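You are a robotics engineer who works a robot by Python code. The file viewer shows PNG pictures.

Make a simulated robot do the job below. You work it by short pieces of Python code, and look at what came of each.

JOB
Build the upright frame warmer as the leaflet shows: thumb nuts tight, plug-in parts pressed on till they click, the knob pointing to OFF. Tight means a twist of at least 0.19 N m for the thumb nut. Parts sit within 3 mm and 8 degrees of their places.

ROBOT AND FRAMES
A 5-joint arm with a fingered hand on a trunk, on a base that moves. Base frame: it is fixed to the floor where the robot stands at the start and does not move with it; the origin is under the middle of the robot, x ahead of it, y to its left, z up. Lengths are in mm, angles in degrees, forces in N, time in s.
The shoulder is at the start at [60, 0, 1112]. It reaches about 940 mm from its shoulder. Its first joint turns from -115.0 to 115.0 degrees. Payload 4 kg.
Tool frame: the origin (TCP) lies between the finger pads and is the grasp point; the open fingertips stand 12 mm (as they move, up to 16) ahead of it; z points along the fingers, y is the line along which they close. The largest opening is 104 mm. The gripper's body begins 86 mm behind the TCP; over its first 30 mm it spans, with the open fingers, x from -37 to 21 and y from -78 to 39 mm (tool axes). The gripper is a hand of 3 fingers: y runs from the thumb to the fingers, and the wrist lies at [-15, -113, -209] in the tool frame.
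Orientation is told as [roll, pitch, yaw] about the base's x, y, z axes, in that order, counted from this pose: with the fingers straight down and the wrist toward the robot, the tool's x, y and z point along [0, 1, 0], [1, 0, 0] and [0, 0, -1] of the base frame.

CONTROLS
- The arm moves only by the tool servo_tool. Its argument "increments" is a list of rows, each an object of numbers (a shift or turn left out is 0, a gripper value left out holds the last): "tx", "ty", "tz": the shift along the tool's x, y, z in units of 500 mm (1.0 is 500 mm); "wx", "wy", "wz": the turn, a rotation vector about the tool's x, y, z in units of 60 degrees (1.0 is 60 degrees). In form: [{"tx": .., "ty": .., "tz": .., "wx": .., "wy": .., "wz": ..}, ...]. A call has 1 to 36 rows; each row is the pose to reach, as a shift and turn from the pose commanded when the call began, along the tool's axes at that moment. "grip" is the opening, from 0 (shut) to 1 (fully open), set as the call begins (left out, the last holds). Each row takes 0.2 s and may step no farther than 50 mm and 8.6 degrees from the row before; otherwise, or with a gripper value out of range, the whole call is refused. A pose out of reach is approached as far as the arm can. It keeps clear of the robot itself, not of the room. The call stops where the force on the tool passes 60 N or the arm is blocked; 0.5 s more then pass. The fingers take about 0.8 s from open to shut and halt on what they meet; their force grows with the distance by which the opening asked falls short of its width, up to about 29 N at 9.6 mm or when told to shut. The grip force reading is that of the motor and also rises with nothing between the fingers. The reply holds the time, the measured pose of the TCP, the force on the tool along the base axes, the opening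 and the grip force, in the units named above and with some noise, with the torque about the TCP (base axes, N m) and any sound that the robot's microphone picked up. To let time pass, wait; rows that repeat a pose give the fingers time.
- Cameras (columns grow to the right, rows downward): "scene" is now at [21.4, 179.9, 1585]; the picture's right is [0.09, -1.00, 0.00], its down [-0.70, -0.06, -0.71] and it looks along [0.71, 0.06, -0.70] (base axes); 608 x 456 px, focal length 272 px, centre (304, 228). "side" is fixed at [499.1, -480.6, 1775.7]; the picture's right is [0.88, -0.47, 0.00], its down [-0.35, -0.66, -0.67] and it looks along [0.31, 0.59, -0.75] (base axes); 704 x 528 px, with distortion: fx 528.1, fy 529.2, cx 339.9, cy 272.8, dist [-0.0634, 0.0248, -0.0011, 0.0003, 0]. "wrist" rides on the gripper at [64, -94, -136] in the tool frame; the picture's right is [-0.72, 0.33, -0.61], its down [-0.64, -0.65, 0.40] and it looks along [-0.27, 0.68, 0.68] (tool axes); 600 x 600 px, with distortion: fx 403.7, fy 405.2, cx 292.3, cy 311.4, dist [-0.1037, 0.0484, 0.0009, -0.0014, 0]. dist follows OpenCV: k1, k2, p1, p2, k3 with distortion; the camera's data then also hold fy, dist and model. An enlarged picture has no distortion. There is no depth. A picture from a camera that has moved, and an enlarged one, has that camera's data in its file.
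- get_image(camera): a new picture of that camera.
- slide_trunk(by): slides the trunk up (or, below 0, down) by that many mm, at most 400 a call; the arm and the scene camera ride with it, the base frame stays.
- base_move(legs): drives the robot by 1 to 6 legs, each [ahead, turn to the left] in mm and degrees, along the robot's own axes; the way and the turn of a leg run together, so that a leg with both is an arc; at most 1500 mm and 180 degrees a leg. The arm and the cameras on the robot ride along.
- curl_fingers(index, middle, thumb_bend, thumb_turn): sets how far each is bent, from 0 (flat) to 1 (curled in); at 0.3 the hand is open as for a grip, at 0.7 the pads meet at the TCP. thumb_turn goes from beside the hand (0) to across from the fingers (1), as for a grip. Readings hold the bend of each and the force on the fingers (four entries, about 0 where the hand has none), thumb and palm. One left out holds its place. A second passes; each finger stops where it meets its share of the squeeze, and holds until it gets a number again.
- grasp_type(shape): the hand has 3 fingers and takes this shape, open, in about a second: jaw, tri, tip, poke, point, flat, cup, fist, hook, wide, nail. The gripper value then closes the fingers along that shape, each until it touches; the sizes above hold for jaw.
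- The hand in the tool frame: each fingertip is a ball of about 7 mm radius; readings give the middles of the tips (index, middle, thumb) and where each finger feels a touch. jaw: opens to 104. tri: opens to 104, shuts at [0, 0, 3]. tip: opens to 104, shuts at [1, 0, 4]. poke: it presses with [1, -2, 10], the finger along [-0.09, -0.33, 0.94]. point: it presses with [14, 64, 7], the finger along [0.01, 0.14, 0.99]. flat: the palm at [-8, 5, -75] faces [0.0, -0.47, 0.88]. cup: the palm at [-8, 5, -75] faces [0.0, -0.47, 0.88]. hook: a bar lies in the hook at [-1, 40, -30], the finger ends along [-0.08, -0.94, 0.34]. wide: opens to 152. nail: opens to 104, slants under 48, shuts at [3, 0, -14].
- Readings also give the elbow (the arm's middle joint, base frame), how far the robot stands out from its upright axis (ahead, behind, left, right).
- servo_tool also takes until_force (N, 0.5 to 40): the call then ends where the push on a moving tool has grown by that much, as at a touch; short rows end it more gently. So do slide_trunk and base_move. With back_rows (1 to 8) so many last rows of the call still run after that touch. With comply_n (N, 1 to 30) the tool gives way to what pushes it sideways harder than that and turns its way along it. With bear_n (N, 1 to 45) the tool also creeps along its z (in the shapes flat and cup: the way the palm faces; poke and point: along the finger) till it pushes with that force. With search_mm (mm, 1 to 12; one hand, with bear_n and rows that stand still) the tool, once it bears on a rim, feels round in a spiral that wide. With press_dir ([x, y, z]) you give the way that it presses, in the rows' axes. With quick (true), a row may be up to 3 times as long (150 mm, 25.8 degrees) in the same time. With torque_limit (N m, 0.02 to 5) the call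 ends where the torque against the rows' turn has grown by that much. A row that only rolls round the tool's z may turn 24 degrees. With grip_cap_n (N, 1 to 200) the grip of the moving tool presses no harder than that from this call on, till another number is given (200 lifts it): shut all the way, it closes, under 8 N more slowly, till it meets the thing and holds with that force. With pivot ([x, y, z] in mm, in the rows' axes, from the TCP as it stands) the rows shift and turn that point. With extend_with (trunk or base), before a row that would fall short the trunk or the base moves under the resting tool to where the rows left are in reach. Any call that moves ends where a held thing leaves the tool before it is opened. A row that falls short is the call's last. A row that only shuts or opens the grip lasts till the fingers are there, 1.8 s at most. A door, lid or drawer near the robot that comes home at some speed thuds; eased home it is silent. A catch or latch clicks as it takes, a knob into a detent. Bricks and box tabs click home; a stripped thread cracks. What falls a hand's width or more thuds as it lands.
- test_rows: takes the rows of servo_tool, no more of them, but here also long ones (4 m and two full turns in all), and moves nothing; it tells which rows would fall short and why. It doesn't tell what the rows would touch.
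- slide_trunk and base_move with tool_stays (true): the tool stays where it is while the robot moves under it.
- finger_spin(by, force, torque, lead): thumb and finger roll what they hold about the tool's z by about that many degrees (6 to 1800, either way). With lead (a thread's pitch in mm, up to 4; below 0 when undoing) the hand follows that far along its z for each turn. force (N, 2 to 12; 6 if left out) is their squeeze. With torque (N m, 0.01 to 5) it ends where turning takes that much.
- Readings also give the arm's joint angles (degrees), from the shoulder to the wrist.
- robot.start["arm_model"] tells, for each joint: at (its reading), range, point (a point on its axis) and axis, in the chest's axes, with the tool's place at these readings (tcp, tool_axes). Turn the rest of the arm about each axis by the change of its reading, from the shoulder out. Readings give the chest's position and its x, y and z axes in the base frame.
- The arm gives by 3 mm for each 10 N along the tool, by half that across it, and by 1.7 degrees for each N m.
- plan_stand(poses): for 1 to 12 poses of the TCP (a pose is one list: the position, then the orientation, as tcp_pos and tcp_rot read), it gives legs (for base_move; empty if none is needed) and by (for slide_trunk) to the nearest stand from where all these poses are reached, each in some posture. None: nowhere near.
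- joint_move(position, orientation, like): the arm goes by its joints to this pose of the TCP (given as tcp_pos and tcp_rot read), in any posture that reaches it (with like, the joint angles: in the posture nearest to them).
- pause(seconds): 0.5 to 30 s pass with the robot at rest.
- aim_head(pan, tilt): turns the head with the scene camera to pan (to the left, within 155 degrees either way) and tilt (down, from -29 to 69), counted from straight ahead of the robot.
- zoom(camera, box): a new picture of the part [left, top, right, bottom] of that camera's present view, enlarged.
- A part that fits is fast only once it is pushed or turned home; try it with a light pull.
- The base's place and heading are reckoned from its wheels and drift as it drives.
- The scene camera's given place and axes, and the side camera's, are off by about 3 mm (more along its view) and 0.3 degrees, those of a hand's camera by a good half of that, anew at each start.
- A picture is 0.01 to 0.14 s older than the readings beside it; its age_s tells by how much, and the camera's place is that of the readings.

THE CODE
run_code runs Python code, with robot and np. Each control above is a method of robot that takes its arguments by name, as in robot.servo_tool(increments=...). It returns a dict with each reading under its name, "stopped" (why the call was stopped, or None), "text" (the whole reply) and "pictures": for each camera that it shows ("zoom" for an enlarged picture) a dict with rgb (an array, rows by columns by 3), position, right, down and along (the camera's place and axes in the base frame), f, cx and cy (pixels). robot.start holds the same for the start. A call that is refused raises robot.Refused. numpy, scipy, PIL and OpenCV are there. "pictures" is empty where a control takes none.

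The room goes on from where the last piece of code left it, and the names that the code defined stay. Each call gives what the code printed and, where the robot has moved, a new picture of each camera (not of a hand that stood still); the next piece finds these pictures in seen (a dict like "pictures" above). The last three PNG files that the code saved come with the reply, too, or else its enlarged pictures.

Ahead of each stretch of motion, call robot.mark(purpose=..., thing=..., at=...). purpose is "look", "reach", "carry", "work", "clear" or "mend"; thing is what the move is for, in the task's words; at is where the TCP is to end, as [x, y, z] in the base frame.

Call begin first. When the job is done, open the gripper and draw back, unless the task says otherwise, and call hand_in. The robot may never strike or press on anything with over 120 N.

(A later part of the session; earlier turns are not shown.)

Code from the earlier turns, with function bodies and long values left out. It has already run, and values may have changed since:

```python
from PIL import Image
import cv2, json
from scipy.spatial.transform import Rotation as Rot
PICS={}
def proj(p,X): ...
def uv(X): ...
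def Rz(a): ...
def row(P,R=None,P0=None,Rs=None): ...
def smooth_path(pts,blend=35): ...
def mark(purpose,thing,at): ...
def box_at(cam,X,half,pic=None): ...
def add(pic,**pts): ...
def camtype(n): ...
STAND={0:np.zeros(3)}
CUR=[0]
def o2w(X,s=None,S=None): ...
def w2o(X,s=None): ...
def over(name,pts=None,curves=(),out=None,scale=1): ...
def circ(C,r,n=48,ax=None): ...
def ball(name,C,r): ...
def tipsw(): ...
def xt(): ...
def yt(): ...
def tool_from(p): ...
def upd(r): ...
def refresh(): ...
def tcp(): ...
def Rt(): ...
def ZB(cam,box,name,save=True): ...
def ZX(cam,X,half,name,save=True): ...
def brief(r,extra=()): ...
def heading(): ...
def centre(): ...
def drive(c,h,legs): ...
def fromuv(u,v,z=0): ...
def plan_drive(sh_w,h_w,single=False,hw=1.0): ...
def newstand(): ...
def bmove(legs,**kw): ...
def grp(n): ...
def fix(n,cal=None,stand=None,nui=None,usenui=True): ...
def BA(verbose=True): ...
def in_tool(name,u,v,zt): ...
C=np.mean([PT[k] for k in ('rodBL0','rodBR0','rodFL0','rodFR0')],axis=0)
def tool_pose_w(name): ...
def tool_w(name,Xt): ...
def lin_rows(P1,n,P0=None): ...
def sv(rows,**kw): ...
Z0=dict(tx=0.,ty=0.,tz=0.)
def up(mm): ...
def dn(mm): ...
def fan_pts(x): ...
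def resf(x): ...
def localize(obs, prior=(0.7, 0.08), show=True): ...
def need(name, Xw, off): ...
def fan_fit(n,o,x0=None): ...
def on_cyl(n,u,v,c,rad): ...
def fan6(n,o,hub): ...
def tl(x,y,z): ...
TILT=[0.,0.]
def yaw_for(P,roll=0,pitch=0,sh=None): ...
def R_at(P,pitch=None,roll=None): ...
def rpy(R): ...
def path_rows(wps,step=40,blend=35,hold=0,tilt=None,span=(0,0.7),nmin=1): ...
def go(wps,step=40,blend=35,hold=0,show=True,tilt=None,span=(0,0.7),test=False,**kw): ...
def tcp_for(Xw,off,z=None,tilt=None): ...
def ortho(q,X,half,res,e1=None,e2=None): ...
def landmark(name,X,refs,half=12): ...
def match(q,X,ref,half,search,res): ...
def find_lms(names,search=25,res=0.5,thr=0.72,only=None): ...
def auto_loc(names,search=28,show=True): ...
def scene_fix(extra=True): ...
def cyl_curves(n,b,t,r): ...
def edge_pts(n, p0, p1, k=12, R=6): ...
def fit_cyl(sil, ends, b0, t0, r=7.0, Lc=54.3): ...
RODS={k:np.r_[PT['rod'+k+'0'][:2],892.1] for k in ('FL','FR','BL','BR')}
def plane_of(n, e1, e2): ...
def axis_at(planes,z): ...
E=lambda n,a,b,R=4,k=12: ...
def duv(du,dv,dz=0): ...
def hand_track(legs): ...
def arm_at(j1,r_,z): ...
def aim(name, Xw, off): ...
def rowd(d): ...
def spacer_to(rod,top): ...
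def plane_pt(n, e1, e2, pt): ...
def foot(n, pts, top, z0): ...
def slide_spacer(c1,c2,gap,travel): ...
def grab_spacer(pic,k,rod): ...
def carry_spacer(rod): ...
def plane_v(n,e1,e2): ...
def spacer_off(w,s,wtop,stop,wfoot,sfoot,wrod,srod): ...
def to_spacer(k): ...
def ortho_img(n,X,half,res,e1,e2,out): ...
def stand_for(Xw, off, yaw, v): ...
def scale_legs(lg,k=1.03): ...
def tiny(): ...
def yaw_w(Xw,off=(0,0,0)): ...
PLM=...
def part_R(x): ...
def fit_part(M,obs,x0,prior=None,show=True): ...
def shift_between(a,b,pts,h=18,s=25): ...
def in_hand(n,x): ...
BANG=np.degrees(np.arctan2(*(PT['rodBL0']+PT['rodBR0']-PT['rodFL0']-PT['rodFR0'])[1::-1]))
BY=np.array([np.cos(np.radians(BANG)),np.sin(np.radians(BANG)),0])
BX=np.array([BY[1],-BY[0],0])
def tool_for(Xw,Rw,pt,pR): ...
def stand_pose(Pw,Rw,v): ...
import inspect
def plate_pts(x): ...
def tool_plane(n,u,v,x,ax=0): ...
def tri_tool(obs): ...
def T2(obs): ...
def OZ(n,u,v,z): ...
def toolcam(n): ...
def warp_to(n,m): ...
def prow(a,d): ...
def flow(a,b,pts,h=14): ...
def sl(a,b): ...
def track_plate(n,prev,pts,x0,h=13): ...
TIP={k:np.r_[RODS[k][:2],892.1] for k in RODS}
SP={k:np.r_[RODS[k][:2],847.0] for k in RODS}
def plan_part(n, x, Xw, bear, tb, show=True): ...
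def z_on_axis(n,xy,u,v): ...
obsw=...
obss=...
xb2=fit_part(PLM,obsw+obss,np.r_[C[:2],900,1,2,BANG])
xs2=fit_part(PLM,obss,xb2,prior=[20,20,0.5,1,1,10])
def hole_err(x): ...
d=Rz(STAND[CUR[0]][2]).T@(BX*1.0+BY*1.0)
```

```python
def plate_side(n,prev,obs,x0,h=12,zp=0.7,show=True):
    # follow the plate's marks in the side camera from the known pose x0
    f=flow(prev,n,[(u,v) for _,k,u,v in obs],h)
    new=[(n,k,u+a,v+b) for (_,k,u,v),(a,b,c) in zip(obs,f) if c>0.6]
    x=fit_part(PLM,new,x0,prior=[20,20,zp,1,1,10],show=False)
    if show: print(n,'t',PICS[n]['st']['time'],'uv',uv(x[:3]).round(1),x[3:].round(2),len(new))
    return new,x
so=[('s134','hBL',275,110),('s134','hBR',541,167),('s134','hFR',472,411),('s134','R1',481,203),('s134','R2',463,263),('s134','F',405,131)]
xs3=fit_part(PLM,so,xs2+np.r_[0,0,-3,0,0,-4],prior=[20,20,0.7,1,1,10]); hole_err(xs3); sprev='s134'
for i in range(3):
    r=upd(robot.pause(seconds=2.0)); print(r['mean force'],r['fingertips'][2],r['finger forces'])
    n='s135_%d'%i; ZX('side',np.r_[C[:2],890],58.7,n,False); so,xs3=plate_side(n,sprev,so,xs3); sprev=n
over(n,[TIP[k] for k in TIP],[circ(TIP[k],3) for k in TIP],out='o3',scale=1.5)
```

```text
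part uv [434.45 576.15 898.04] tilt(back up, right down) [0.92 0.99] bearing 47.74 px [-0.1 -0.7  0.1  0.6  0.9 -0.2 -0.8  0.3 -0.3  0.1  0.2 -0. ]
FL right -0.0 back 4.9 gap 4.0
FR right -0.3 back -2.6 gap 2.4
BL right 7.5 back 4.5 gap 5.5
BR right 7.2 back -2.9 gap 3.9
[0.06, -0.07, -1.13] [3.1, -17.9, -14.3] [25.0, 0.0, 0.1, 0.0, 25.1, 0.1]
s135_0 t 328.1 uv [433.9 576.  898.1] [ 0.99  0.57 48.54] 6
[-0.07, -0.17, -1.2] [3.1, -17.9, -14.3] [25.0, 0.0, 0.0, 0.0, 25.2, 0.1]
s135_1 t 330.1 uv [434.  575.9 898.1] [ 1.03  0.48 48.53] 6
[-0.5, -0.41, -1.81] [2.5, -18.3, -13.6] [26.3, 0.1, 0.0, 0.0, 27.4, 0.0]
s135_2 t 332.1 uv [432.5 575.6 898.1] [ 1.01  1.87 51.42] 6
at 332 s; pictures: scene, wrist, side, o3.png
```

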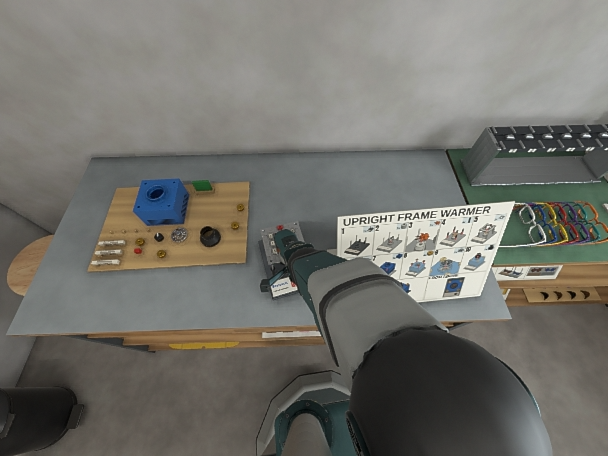

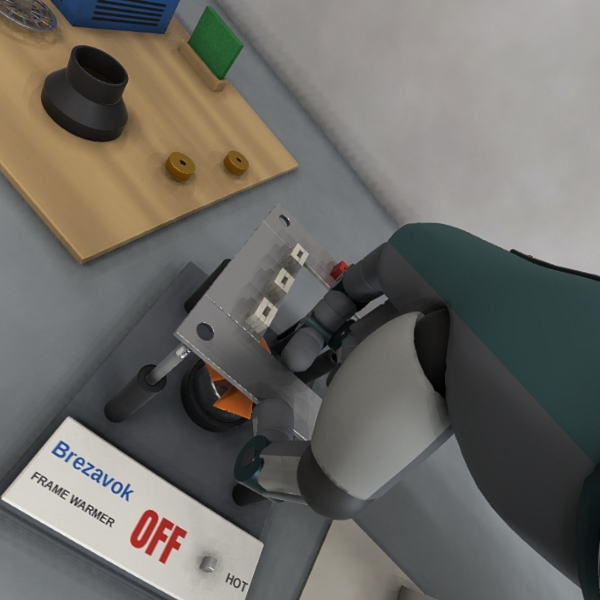

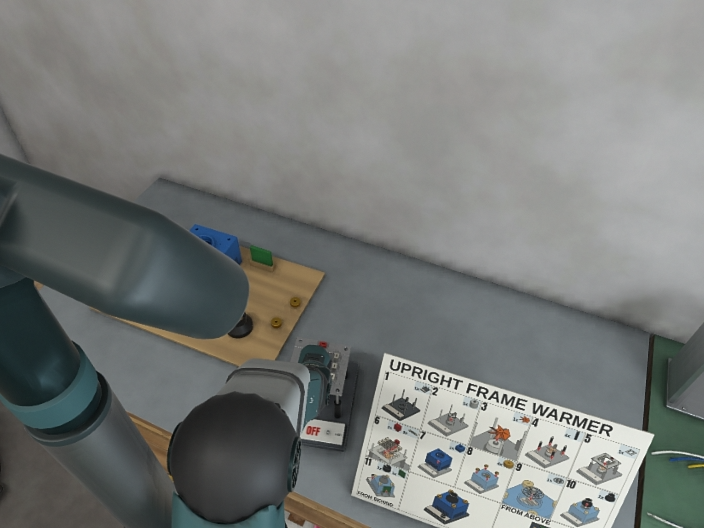

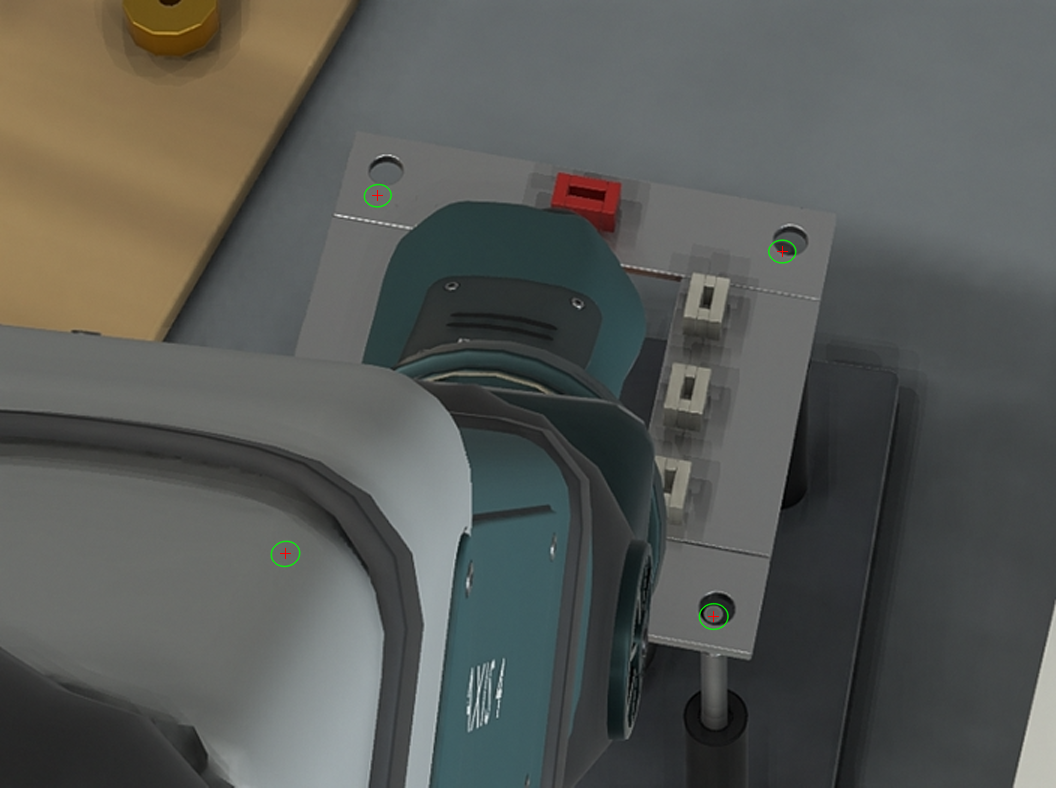

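```python
def wrist_set(tag):
    ZB('wrist',[140,270,260,390],'wA'+tag,False); ZB('wrist',[225,180,345,300],'wB'+tag,False); ZB('wrist',[100,150,420,470],'wC'+tag,False)
def follow(prev,n,obs,h=20,S=45):
    A=cv2.cvtColor(PICS[prev]['rgb'],cv2.COLOR_RGB2GRAY).astype(np.float32); B=cv2.cvtColor(PICS[n]['rgb'],cv2.COLOR_RGB2GRAY).astype(np.float32); out=[]
    A=cv2.copyMakeBorder(A,150,150,150,150,cv2.BORDER_REPLICATE); B=cv2.copyMakeBorder(B,150,150,150,150,cv2.BORDER_REPLICATE)
    for k,u,v in obs:
        U_,V_=int(round(u))+150,int(round(v))+150; T=A[V_-h:V_+h+1,U_-h:U_+h+1]; Sx=B[V_-h-S:V_+h+S+1,U_-h-S:U_+h+S+1]
        m=cv2.matchTemplate(Sx,T,cv2.TM_CCOEFF_NORMED); j,i=np.unravel_index(m.argmax(),m.shape); di=dj=0
        if 0<i<m.shape[1]-1: di=0.5*(m[j,i-1]-m[j,i+1])/(m[j,i-1]-2*m[j,i]+m[j,i+1])
        if 0<j<m.shape[0]-1: dj=0.5*(m[j-1,i]-m[j+1,i])/(m[j-1,i]-2*m[j,i]+m[j+1,i])
        out.append((n,k,u+i+di-S,v+j+dj-S,m.max()))
    return out
def measure_plate(tag,x0):
    wrist_set(tag); ZX('side',np.r_[C[:2],890],58.7,'sA'+tag,False)
    L=follow('w131','wA'+tag,[(SP['FL'],75,540)],55)+follow('w131','wA'+tag,[(np.r_[RODS['FL'][:2],879.5],232,411)],36)+follow('w133','wC'+tag,[('nut3',164.5,35),('nut4',267.5,31)],26)
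    print('marks',[round(float(o[4]),2) for o in L]); localize([o[:4] for o in L if o[4]>0.6],prior=(2.0,0.15))
    O=follow('w131','wA'+tag,[('hFL',336,302)],55)+follow('w131','wA'+tag,[('cFL',193,305)],25)+follow('w132','wB'+tag,[('hBL',299.5,201),('L1',378,369),('L2',307,490)],40,60)
    O+=follow('s131','sA'+tag,[o[1:] for o in obss],13,35)
    print('plate',[round(float(o[4]),2) for o in O])
    x=fit_part(PLM,[o[:4] for o in O if o[4]>0.7],x0); hole_err(x); return x
xb3=measure_plate('1',xs3)
Image.fromarray(PICS['wA1']['rgb']).save('o1.png')
```

```text
marks [0.99, 0.89, 0.98, 0.98]
pose error [-1.88 -3.44 -1.57  0.08 -0.09  0.36] px [ 5.41  0.17 -3.11  0.43 -0.42 -2.14 -1.2  -0.89]
plate [0.97, 0.98, 0.97, 0.99, 0.99, 0.85, 0.9, 0.8, 0.94, 0.95, 0.97, 0.97, 0.98, 0.97]
part uv [432.57 575.32 898.04] tilt(back up, right down) [0.88 1.46] bearing 51.56 px [ 4.5 -0.1 -1.7 -0.8 -0.1 -1.9  0.6  0.1 -1.3  8.3  0.5  2.1  0.5 -0.7 -0.1 -1.3 -0.8 -0.2  1.5 -1.5  0.3 -1.3 -0.2  1.4 -1.1  1.5  0.4  1.5]
FL right 0.9 back 1.3 gap 4.4
FR right 0.8 back -0.1 gap 2.1
BL right 2.3 back 1.3 gap 5.8
BR right 2.2 back -0.1 gap 3.5
at 332 s; pictures: o1.png
```

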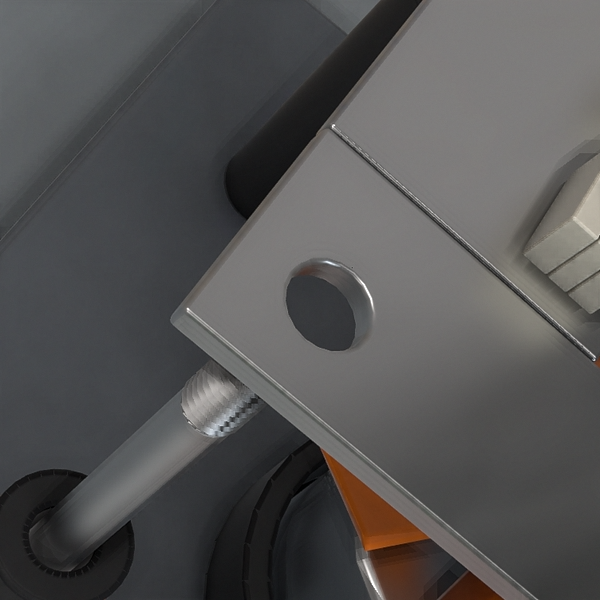

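```python
def rel_rows(n,q,steps):
    Po,Ro=PICS[n]['tcp'],PICS[n]['Rt']; R1=R_at(q[:3],pitch=q[4],roll=q[3]); R0_=R_at(Po,pitch=rpy(Ro)[1],roll=rpy(Ro)[0])
    w=np.degrees(Rot.from_matrix(R0_.T@R1).as_rotvec())/60; out=[]
    for a,dz in steps:
        t=Ro.T@((q[:3]-Po)*a+[0,0,dz])/500
        out.append(dict(tx=float(t[0]),ty=float(t[1]),tz=float(t[2]),wx=float(w[0]*a),wy=float(w[1]*a),wz=float(w[2]*a)))
    return out
q=plan_part('wA1',xb3,np.r_[C[:2],xb3[2]],BANG,xb3[3])
r=sv(rel_rows('wA1',q,[(1,0),(1,-1),(1,-2),(1,-2),(1,-2)])); TILT[:]=list(q[3:])
xb4=measure_plate('2',xb3+np.r_[0,0,-2,0,0,0.8])
over('sA2',[TIP[k] for k in TIP],[circ(TIP[k],3) for k in TIP],out='o3',scale=1.5)
```

```text
tcp [684.1 -11.8 892. ] shift [-1.1  0.  -0. ] roll,pitch [ 0.79 -2.83] part right-down 0.95
t=333.1 P=[683.56 -12.58 889.75] (read [683.1, -12.0, 888.7]) rot=[0.8, -3.0, 52.0] F=[-1.1, -1.1, -1.8] T=[-0.04, 0.04, -0.05] w=14.5 g=29.8 ff=[26.0, 0.0, 0.0, 0.0, 28.3, 0.0] tips=[[3.1, 14.0, -13.5], [-8.4, -1.6, -58.4], [2.5, -18.3, -13.6]] stopped=None
   >> mean force: [-0.99, -1.3, -1.32]
   >> touch: [[-2.6, 10.6, -7.1], -, [-2.3, -12.9, -6.0]]
marks [0.98, 0.6, 0.98, 0.99]
pose error [-2.13 -1.45  9.05 -0.94  0.48  0.16] px [-5.93  8.5   9.   -5.99 -0.98  0.56 -1.71  0.22]
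plate [0.67, 0.96, 0.89, 0.97, 0.97, 0.78, 0.89, 0.75, 0.97, 0.94, 0.97, 0.97, 0.97, 0.96]
part uv [431.73 572.03 901.96] tilt(back up, right down) [-0.11  0.91] bearing 52.0 px [ 1.2 -0.3  1.3  0.5  0.4  8.3 -1.4 16.4 -2.7 -3.8 -1.3  0.3 -3.8 -2.3 -3.5 -6.6 -0.1 -0.6 -3.6 -1.9 -1.4  0.2 -2.8  0.  -0.9 -1.5]
FL right -0.4 back -2.0 gap 8.7
FR right -0.4 back -2.7 gap 7.2
BL right 0.3 back -2.1 gap 8.5
BR right 0.3 back -2.7 gap 7.0
at 333 s; pictures: scene, wrist, side, o3.png
```

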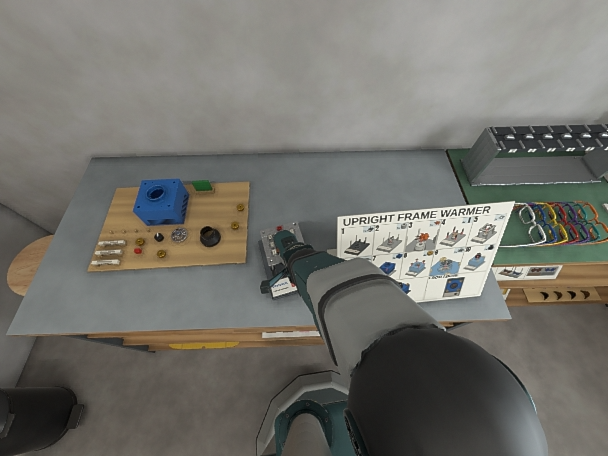

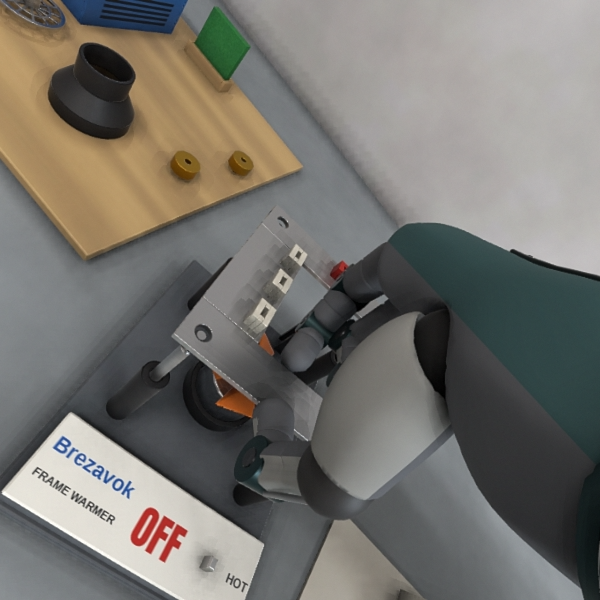

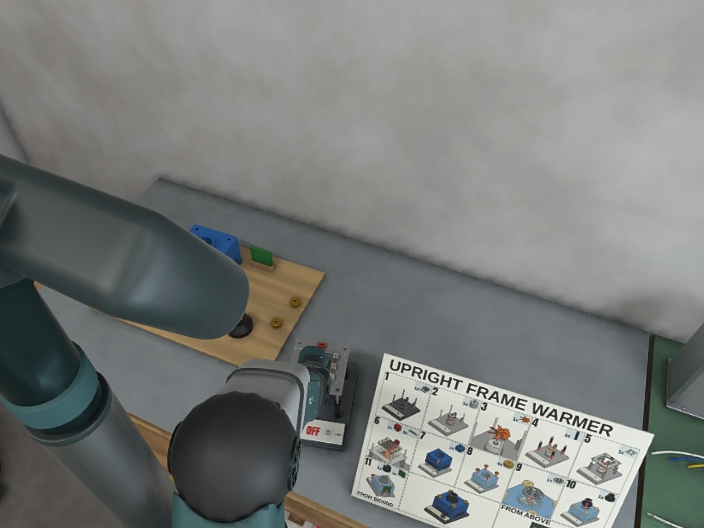

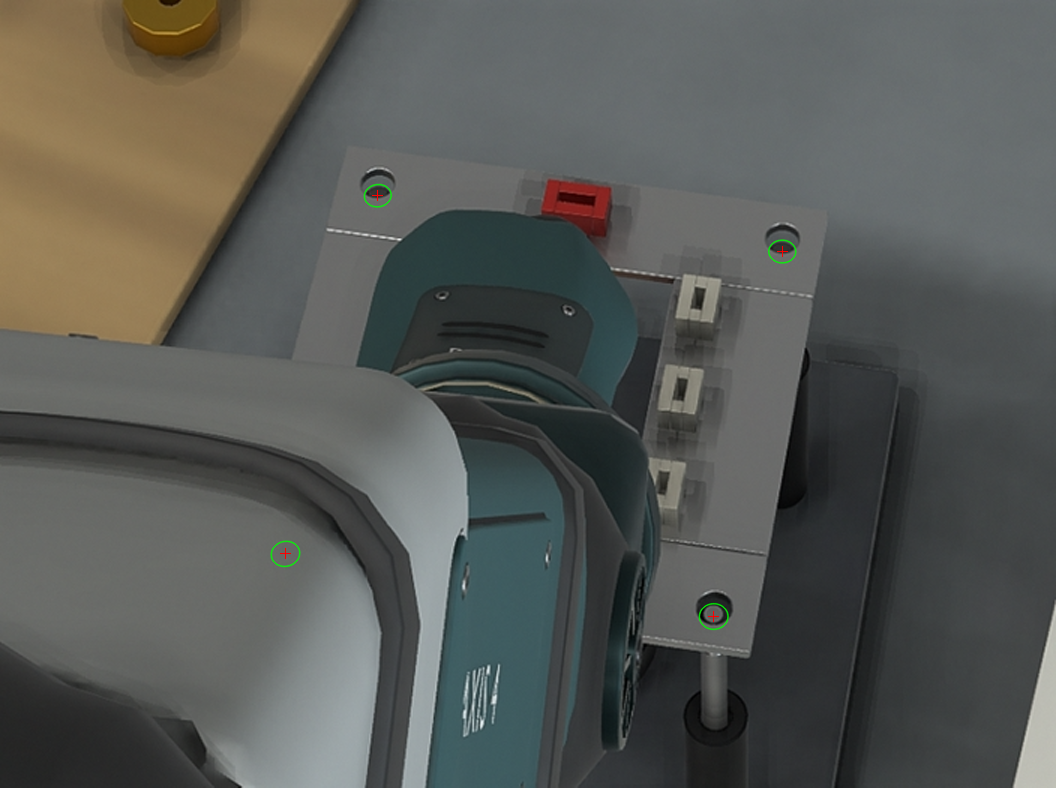

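```python
Image.fromarray(np.hstack([PICS['wA2']['rgb'],PICS['wB2']['rgb']])).save('o1.png')
im=PICS['sA2']['rgb']; Image.fromarray(np.hstack([cv2.resize(im[v-25:v+25,u-25:u+25],(450,450),interpolation=cv2.INTER_CUBIC) for u,v in ((252,124),(521,161),(476,407))])).save('o2.png')
```

```text
at 333 s; pictures: o1.png, o2.png
```

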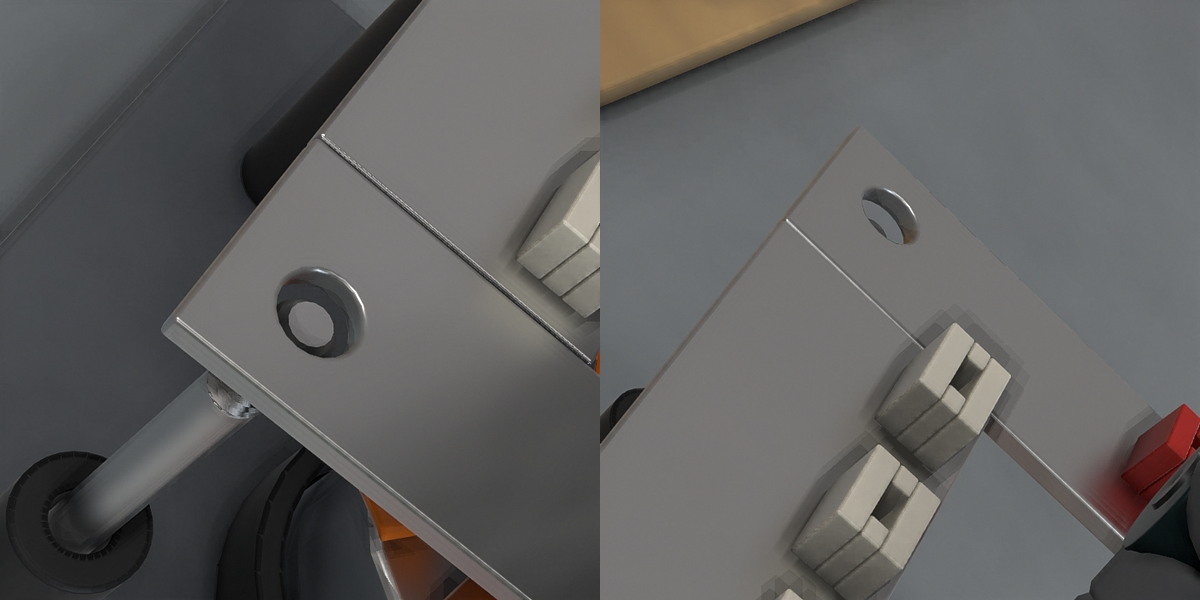

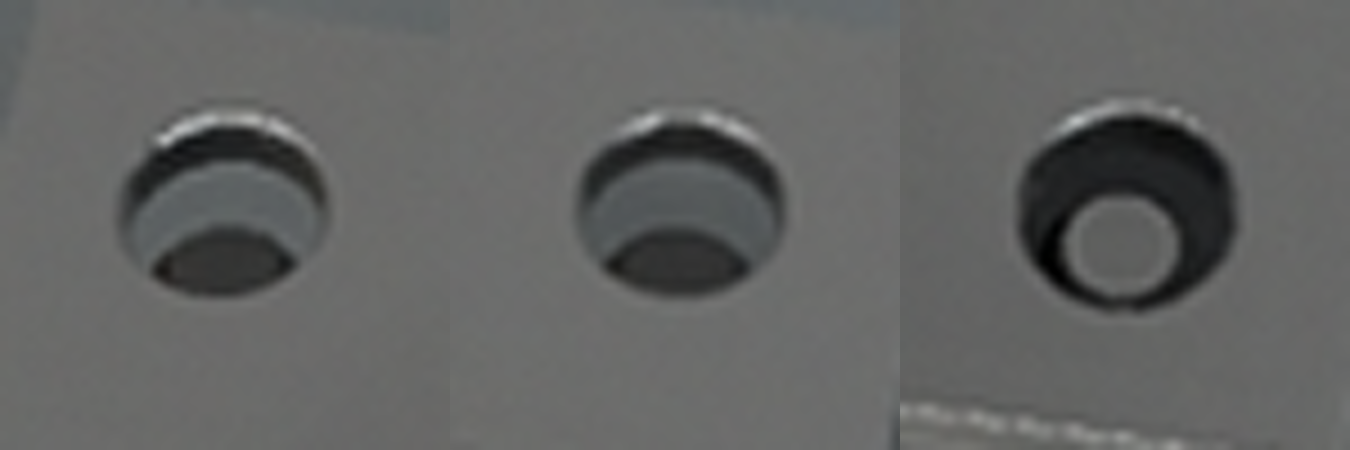

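```python
y0=yt().copy(); y0[2]=0
r=sv([rowd(-y0*a+[0,0,-z]) for a,z in ((0.7,0.8),(1,2),(1,3.5),(1,5),(1,7),(1,9),(1,9),(1,9))])
ZB('wrist',[100,150,420,470],'w136'); ZX('side',np.r_[C[:2],890],58.7,'s136')
```

```text
t=334.8 P=[683.04 -11.76 877.97] (read [682.4, -12.6, 878.8]) rot=[0.8, -2.8, 52.1] F=[-0.2, -1.0, -1.2] T=[-0.02, 0.03, -0.08] w=14.5 g=28.7 ff=[26.8, 0.1, 0.0, 0.1, 27.2, 0.0] tips=[[3.1, 14.0, -13.5], [-8.4, -1.6, -58.4], [2.5, -18.3, -13.6]] stopped=None
   >> mean force: [0.57, -0.41, -1.26]
   >> touch: [[-1.8, 9.3, -7.7], -, [-2.4, -13.3, -6.4]]
at 335 s; pictures: scene, wrist, side, w136.png, s136.png
```

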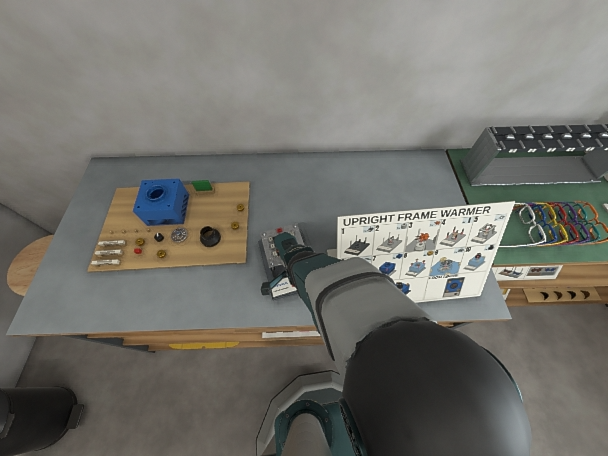

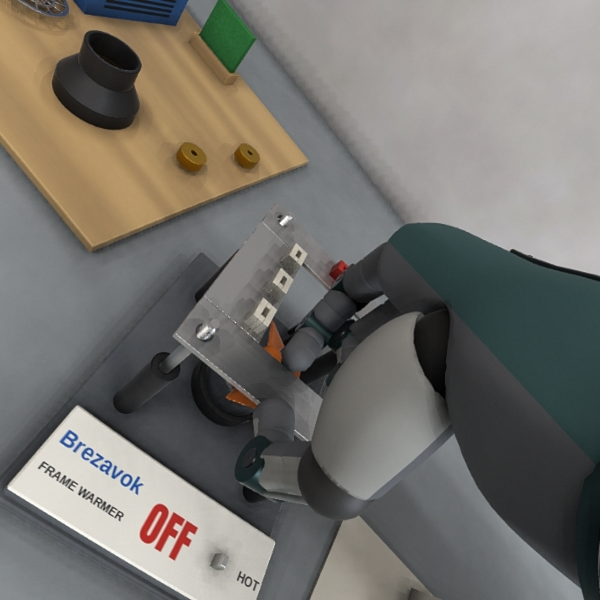

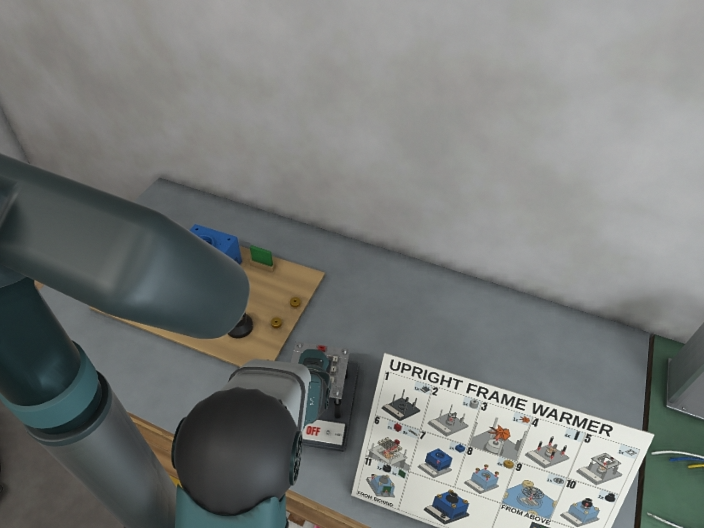

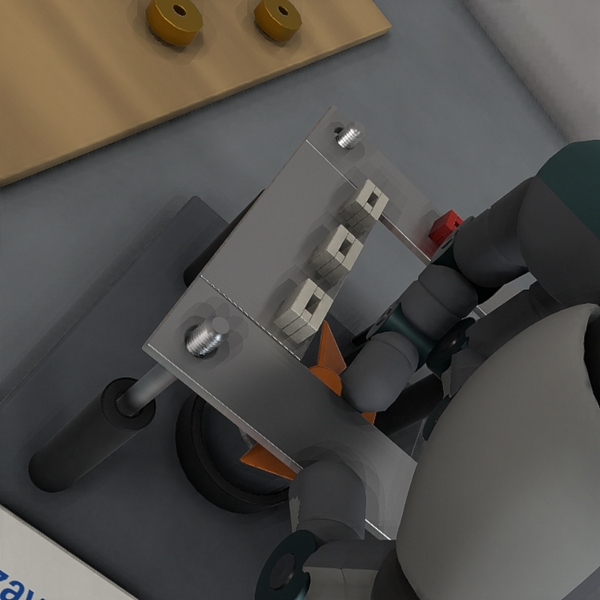

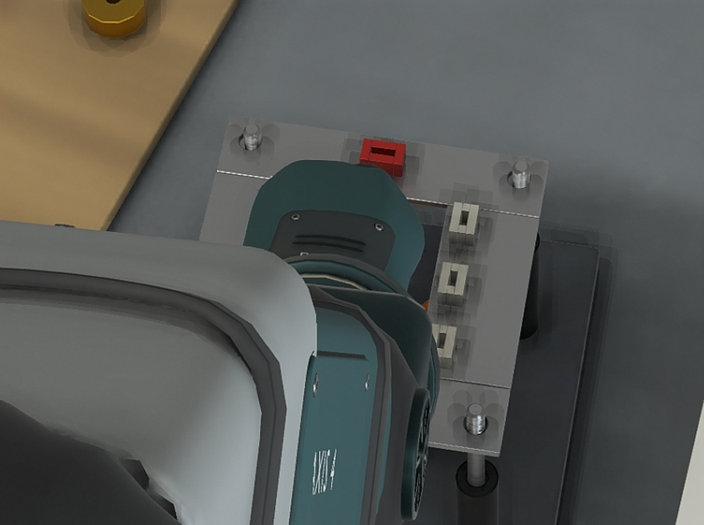

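```python
r=sv([rowd([0,0,-z]) for z in (3,7,12,17,22,26,29,31,32.5,34,35.5,37,38.5,40)],until_force=4)
ZB('wrist',[100,150,420,470],'w137'); ZX('side',np.r_[C[:2],860],58.7,'s137')
```

```text
t=337.8 P=[683.08 -15.03 845.94] (read [683.3, -15.1, 846.0]) rot=[0.8, -2.8, 52.1] F=[-0.7, -0.3, -1.7] T=[-0.05, 0.05, -0.04] w=14.7 g=29.1 ff=[28.0, 0.1, 0.0, 0.0, 28.6, 0.0] tips=[[3.1, 14.0, -13.5], [-8.4, -1.6, -58.4], [1.4, -18.1, -13.6]] stopped=stopped in row 13: the force on the tool changed by as much as was asked; the commanded pose now lies on the row's line, as far along as the tool got
   >> touch: [[-2.0, 10.0, -6.6], -, [-3.1, -13.0, -6.4]]
   >> stopped in row 13: the force on the tool changed by as much as was asked; the commanded pose now lies on the row's line, as far along as the tool got
at 338 s; pictures: scene, wrist, side, w137.png, s137.png
```

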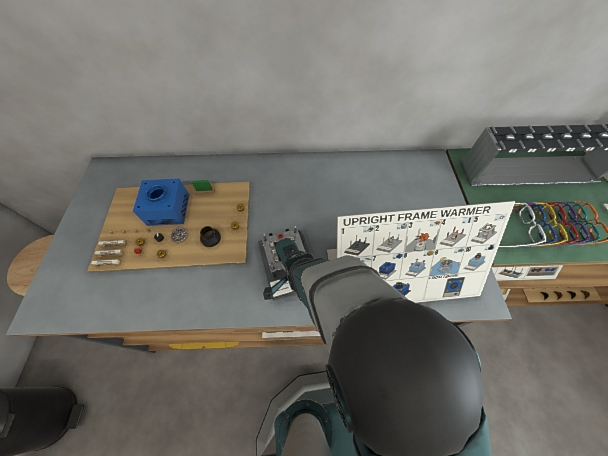

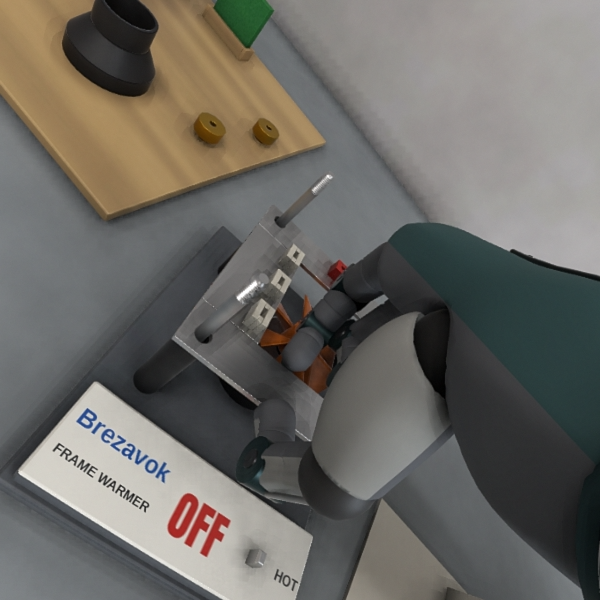

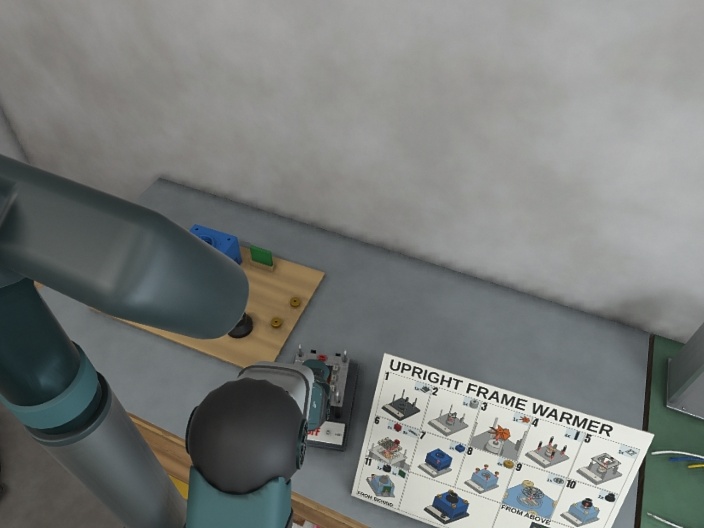

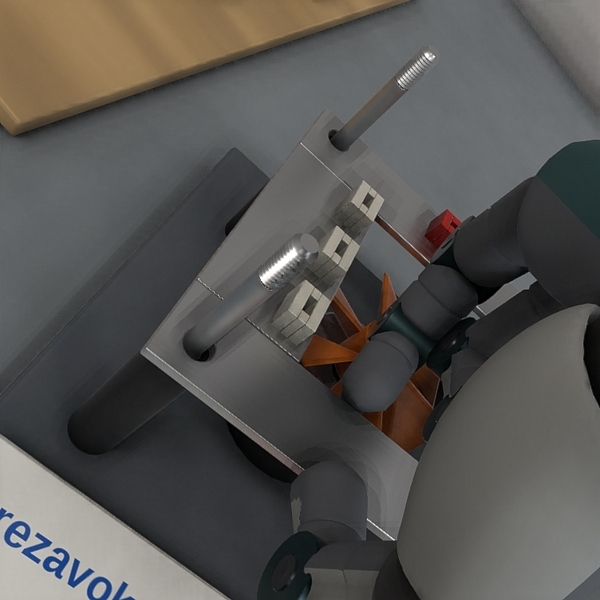

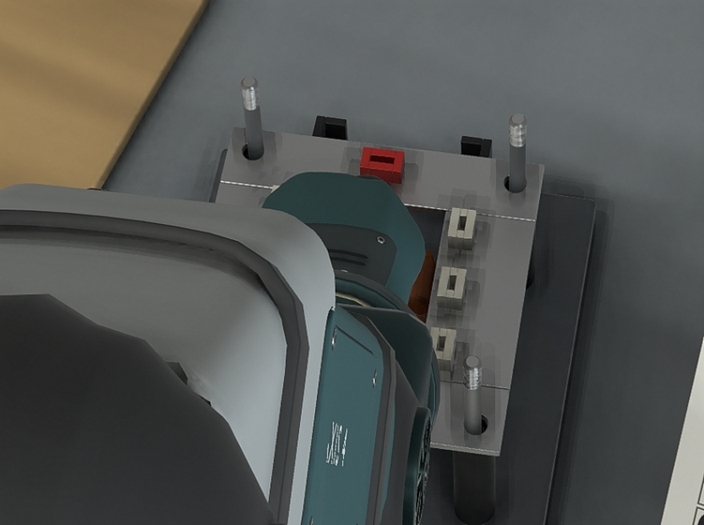

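```python
r=sv([rowd([0,0,-1.5]),rowd([0,0,-3]),rowd([0,0,-3]),rowd([0,0,-3])])
P0=tcp(); mark('clear','plate',np.r_[P0[:2],925])
r=sv([Z0],grip=0.27)
go([P0+[0,0,25],np.r_[P0[:2],925]],step=25,blend=10,tilt=[0,0],span=(0.4,1))
ZB('wrist',[60,230,380,550],'w138'); ZX('side',np.r_[C[:2],860],58.7,'s138')
```

```text
t=338.7 P=[682.19 -14.9  845.78] (read [683.1, -15.0, 845.8]) rot=[0.8, -2.9, 51.9] F=[0.2, 0.2, 4.1] T=[-0.09, 0.05, -0.07] w=15.1 g=28.7 ff=[29.7, 0.1, 0.1, 0.1, 29.7, 0.1] tips=[[3.1, 14.0, -13.5], [-8.4, -1.6, -58.4], [1.4, -18.1, -13.6]] stopped=None
   >> mean force: [-0.2, 0.2, 4.35]
   >> touch: [[-3.0, 10.0, -6.7], -, [-3.6, -12.8, -5.9]]
t=340.2 P=[682.6  -14.72 845.9 ] (read [683.6, -14.8, 845.8]) rot=[0.8, -2.8, 52.0] F=[-0.1, -0.3, -0.3] T=[-0.01, -0.03, -0.01] w=29.2 g=0.0 ff=[0.1, 0.0, 0.1, 0.1, 0.0, 0.1] tips=[[2.8, 21.5, -13.8], [-9.1, -4.1, -48.3], [1.7, -22.9, -14.7]] stopped=None
   >> mean force: [-0.02, -0.19, -0.02]
t=341.7 P=[680.5  -14.73 921.06] (read [679.8, -14.0, 921.2]) rot=[0.3, 0.4, 52.9] F=[-0.7, 0.3, -0.6] T=[-0.02, -0.03, 0.0] w=29.0 g=0.1 ff=[0.0, 0.0, 0.1, 0.1, 0.1, 0.0] tips=[[2.8, 21.5, -13.8], [-9.3, -5.5, -46.9], [2.9, -22.1, -13.8]] stopped=None
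   err [-1.69  0.17 -3.94]
at 342 s; pictures: scene, wrist, side, w138.png, s138.png
```

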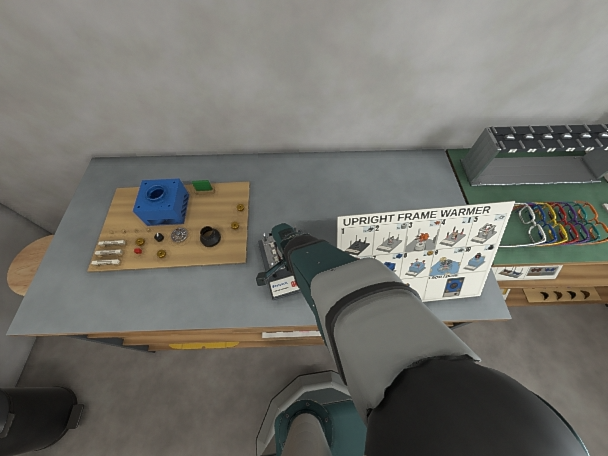

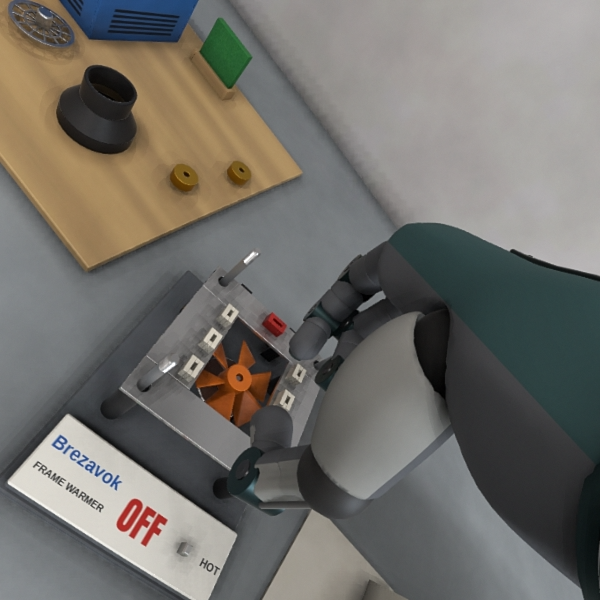

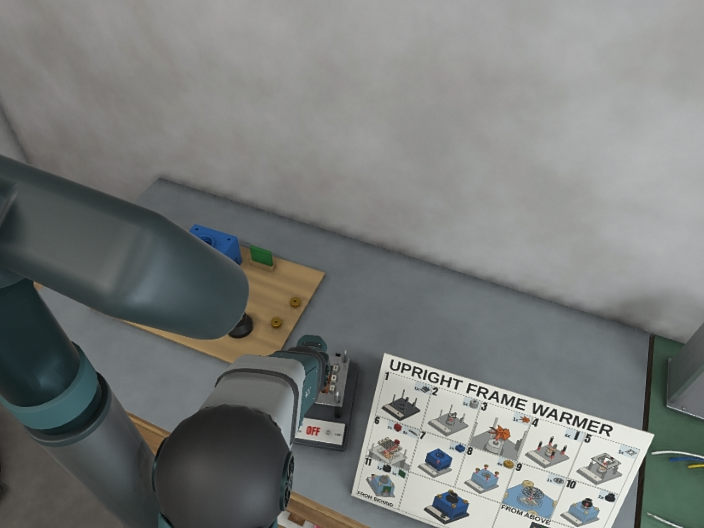

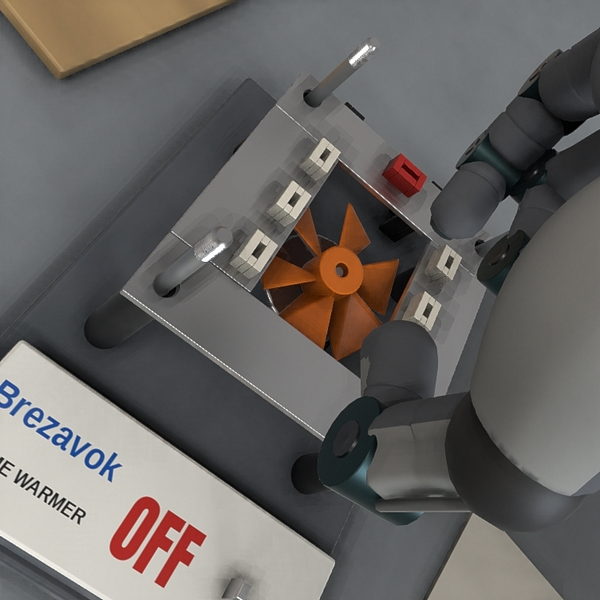

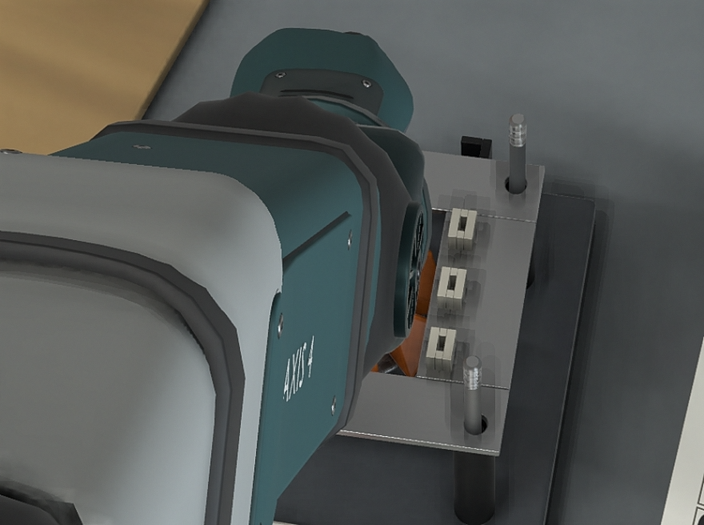

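```python
ZB('wrist',[170,290,290,410],'w139')
localize([('w138',TIP['FL'],222,236),('w138',TIP['BL'],375,45)],prior=(2.0,0.15))
obsw=[('w138','cFL',121,290),('w138','cBL',304,71),('w138','L3',256,252),('w138','L2',293,198),('w138','L1',325,153),('w138','F',411,174),('w138','R1',449,261),('w138','R2',427,310),('w138','wBL',339,159),('w138','wFL',250,291)]
obss=[('s138','cFR',499,453),('s138','cBR',545,166),('s138','R1',462,222),('s138','R2',452,282),('s138','R3',441,341),('s137','F',381,159.5),('s137','cBL',234,128)]
PLF=fit_part(PLM,obsw+obss,np.r_[C[:2],849,0,0,BANG]); hole_err(PLF)
print([n for n in PICS if n[0] not in 'wscL' or 'leaf' in n or 'step' in n])
ZB('side',[355,420,435,480],'leaf6')
```

```text
pose error [-0.69 -0.8   0.2  -0.01  0.01  0.13] px [ 1.35  1.63 -2.08 -2.29]
part uv [431.17 574.65 850.81] tilt(back up, right down) [-0.26 -0.64] bearing 53.05 px [-0.2  0.3 -0.3 -2.3  2.3 -1.8  0.4  1.3 -0.8  1.8 -1.8 -2.3  0.  -0.2  0.8 -0.8 -0.3  0.5  0.2  1.7 -0.8 -1.4  0.7 -0.9  0.   1.3 -0.8  0.2 -1.   1.7  1.8
  1.   0.5 -1.4]
FL right 0.5 back -0.2 gap -43.6
FR right 0.5 back 0.8 gap -42.6
BL right -0.4 back -0.2 gap -44.0
BR right -0.5 back 0.8 gap -43.0
['a', 'b', 'down']
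at 342 s; pictures: w139.png, leaf6.png
```

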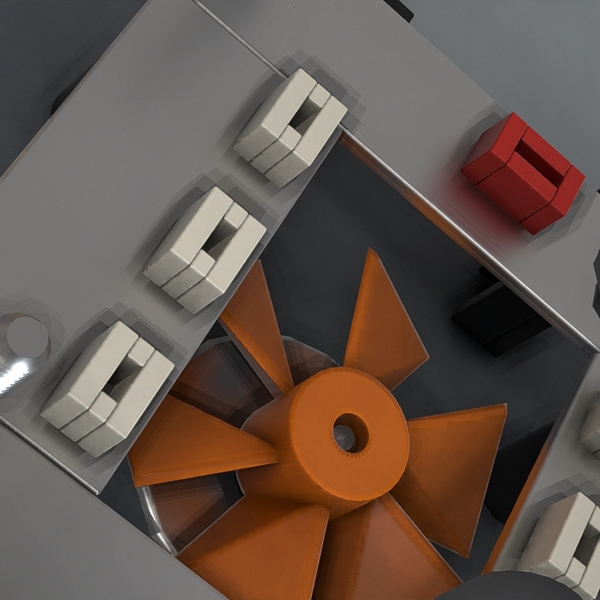

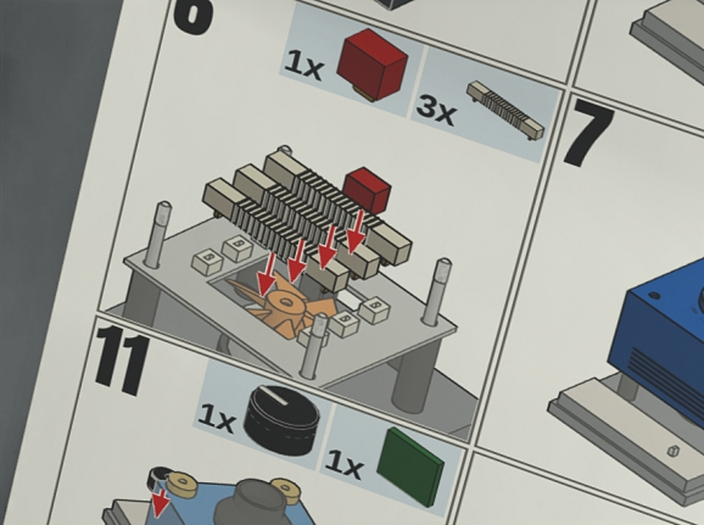

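```python
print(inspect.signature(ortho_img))
def ortho(n,X0,ex,ey,W,H,s):
    g=np.stack(np.meshgrid((np.arange(int(W*s))+0.5)/s-W/2,H/2-(np.arange(int(H*s))+0.5)/s),-1).reshape(-1,2)
    P=np.array(X0)+g[:,:1]*np.array(ex)+g[:,1:]*np.array(ey); q=proj(fix(n),P).reshape(int(H*s),int(W*s),2).astype(np.float32)
    im=cv2.remap(PICS[n]['rgb'],q[...,0],q[...,1],cv2.INTER_CUBIC)
    for k in range(-int(W/2),int(W/2)+1): im[-(12 if k%5==0 else 6):,min(int((k+W/2)*s),im.shape[1]-1)]=(255,255,0)
    for k in range(-int(H/2),int(H/2)+1): im[min(int((H/2-k)*s),im.shape[0]-1),:(12 if k%5==0 else 6)]=(255,255,0)
    return im
R=part_R(PLF)
ims=[ortho('w139',PLF[:3]+R@np.array(PLM[k],float),R[:,0],R[:,1],20,20,20) for k in ('L3','L2','L1','F')]
Image.fromarray(np.hstack(ims)).save('o1.png')
Image.fromarray(np.hstack([PICS['wbars']['rgb'],PICS['wbars2']['rgb']])).save('o2.png')
ZX('side',fromuv(-80,620,800),40,'sb2',False); Image.fromarray(PICS['sb2']['rgb']).save('o3.png')
```

```text
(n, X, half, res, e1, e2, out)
at 342 s; pictures: o1.png, o2.png, o3.png
```

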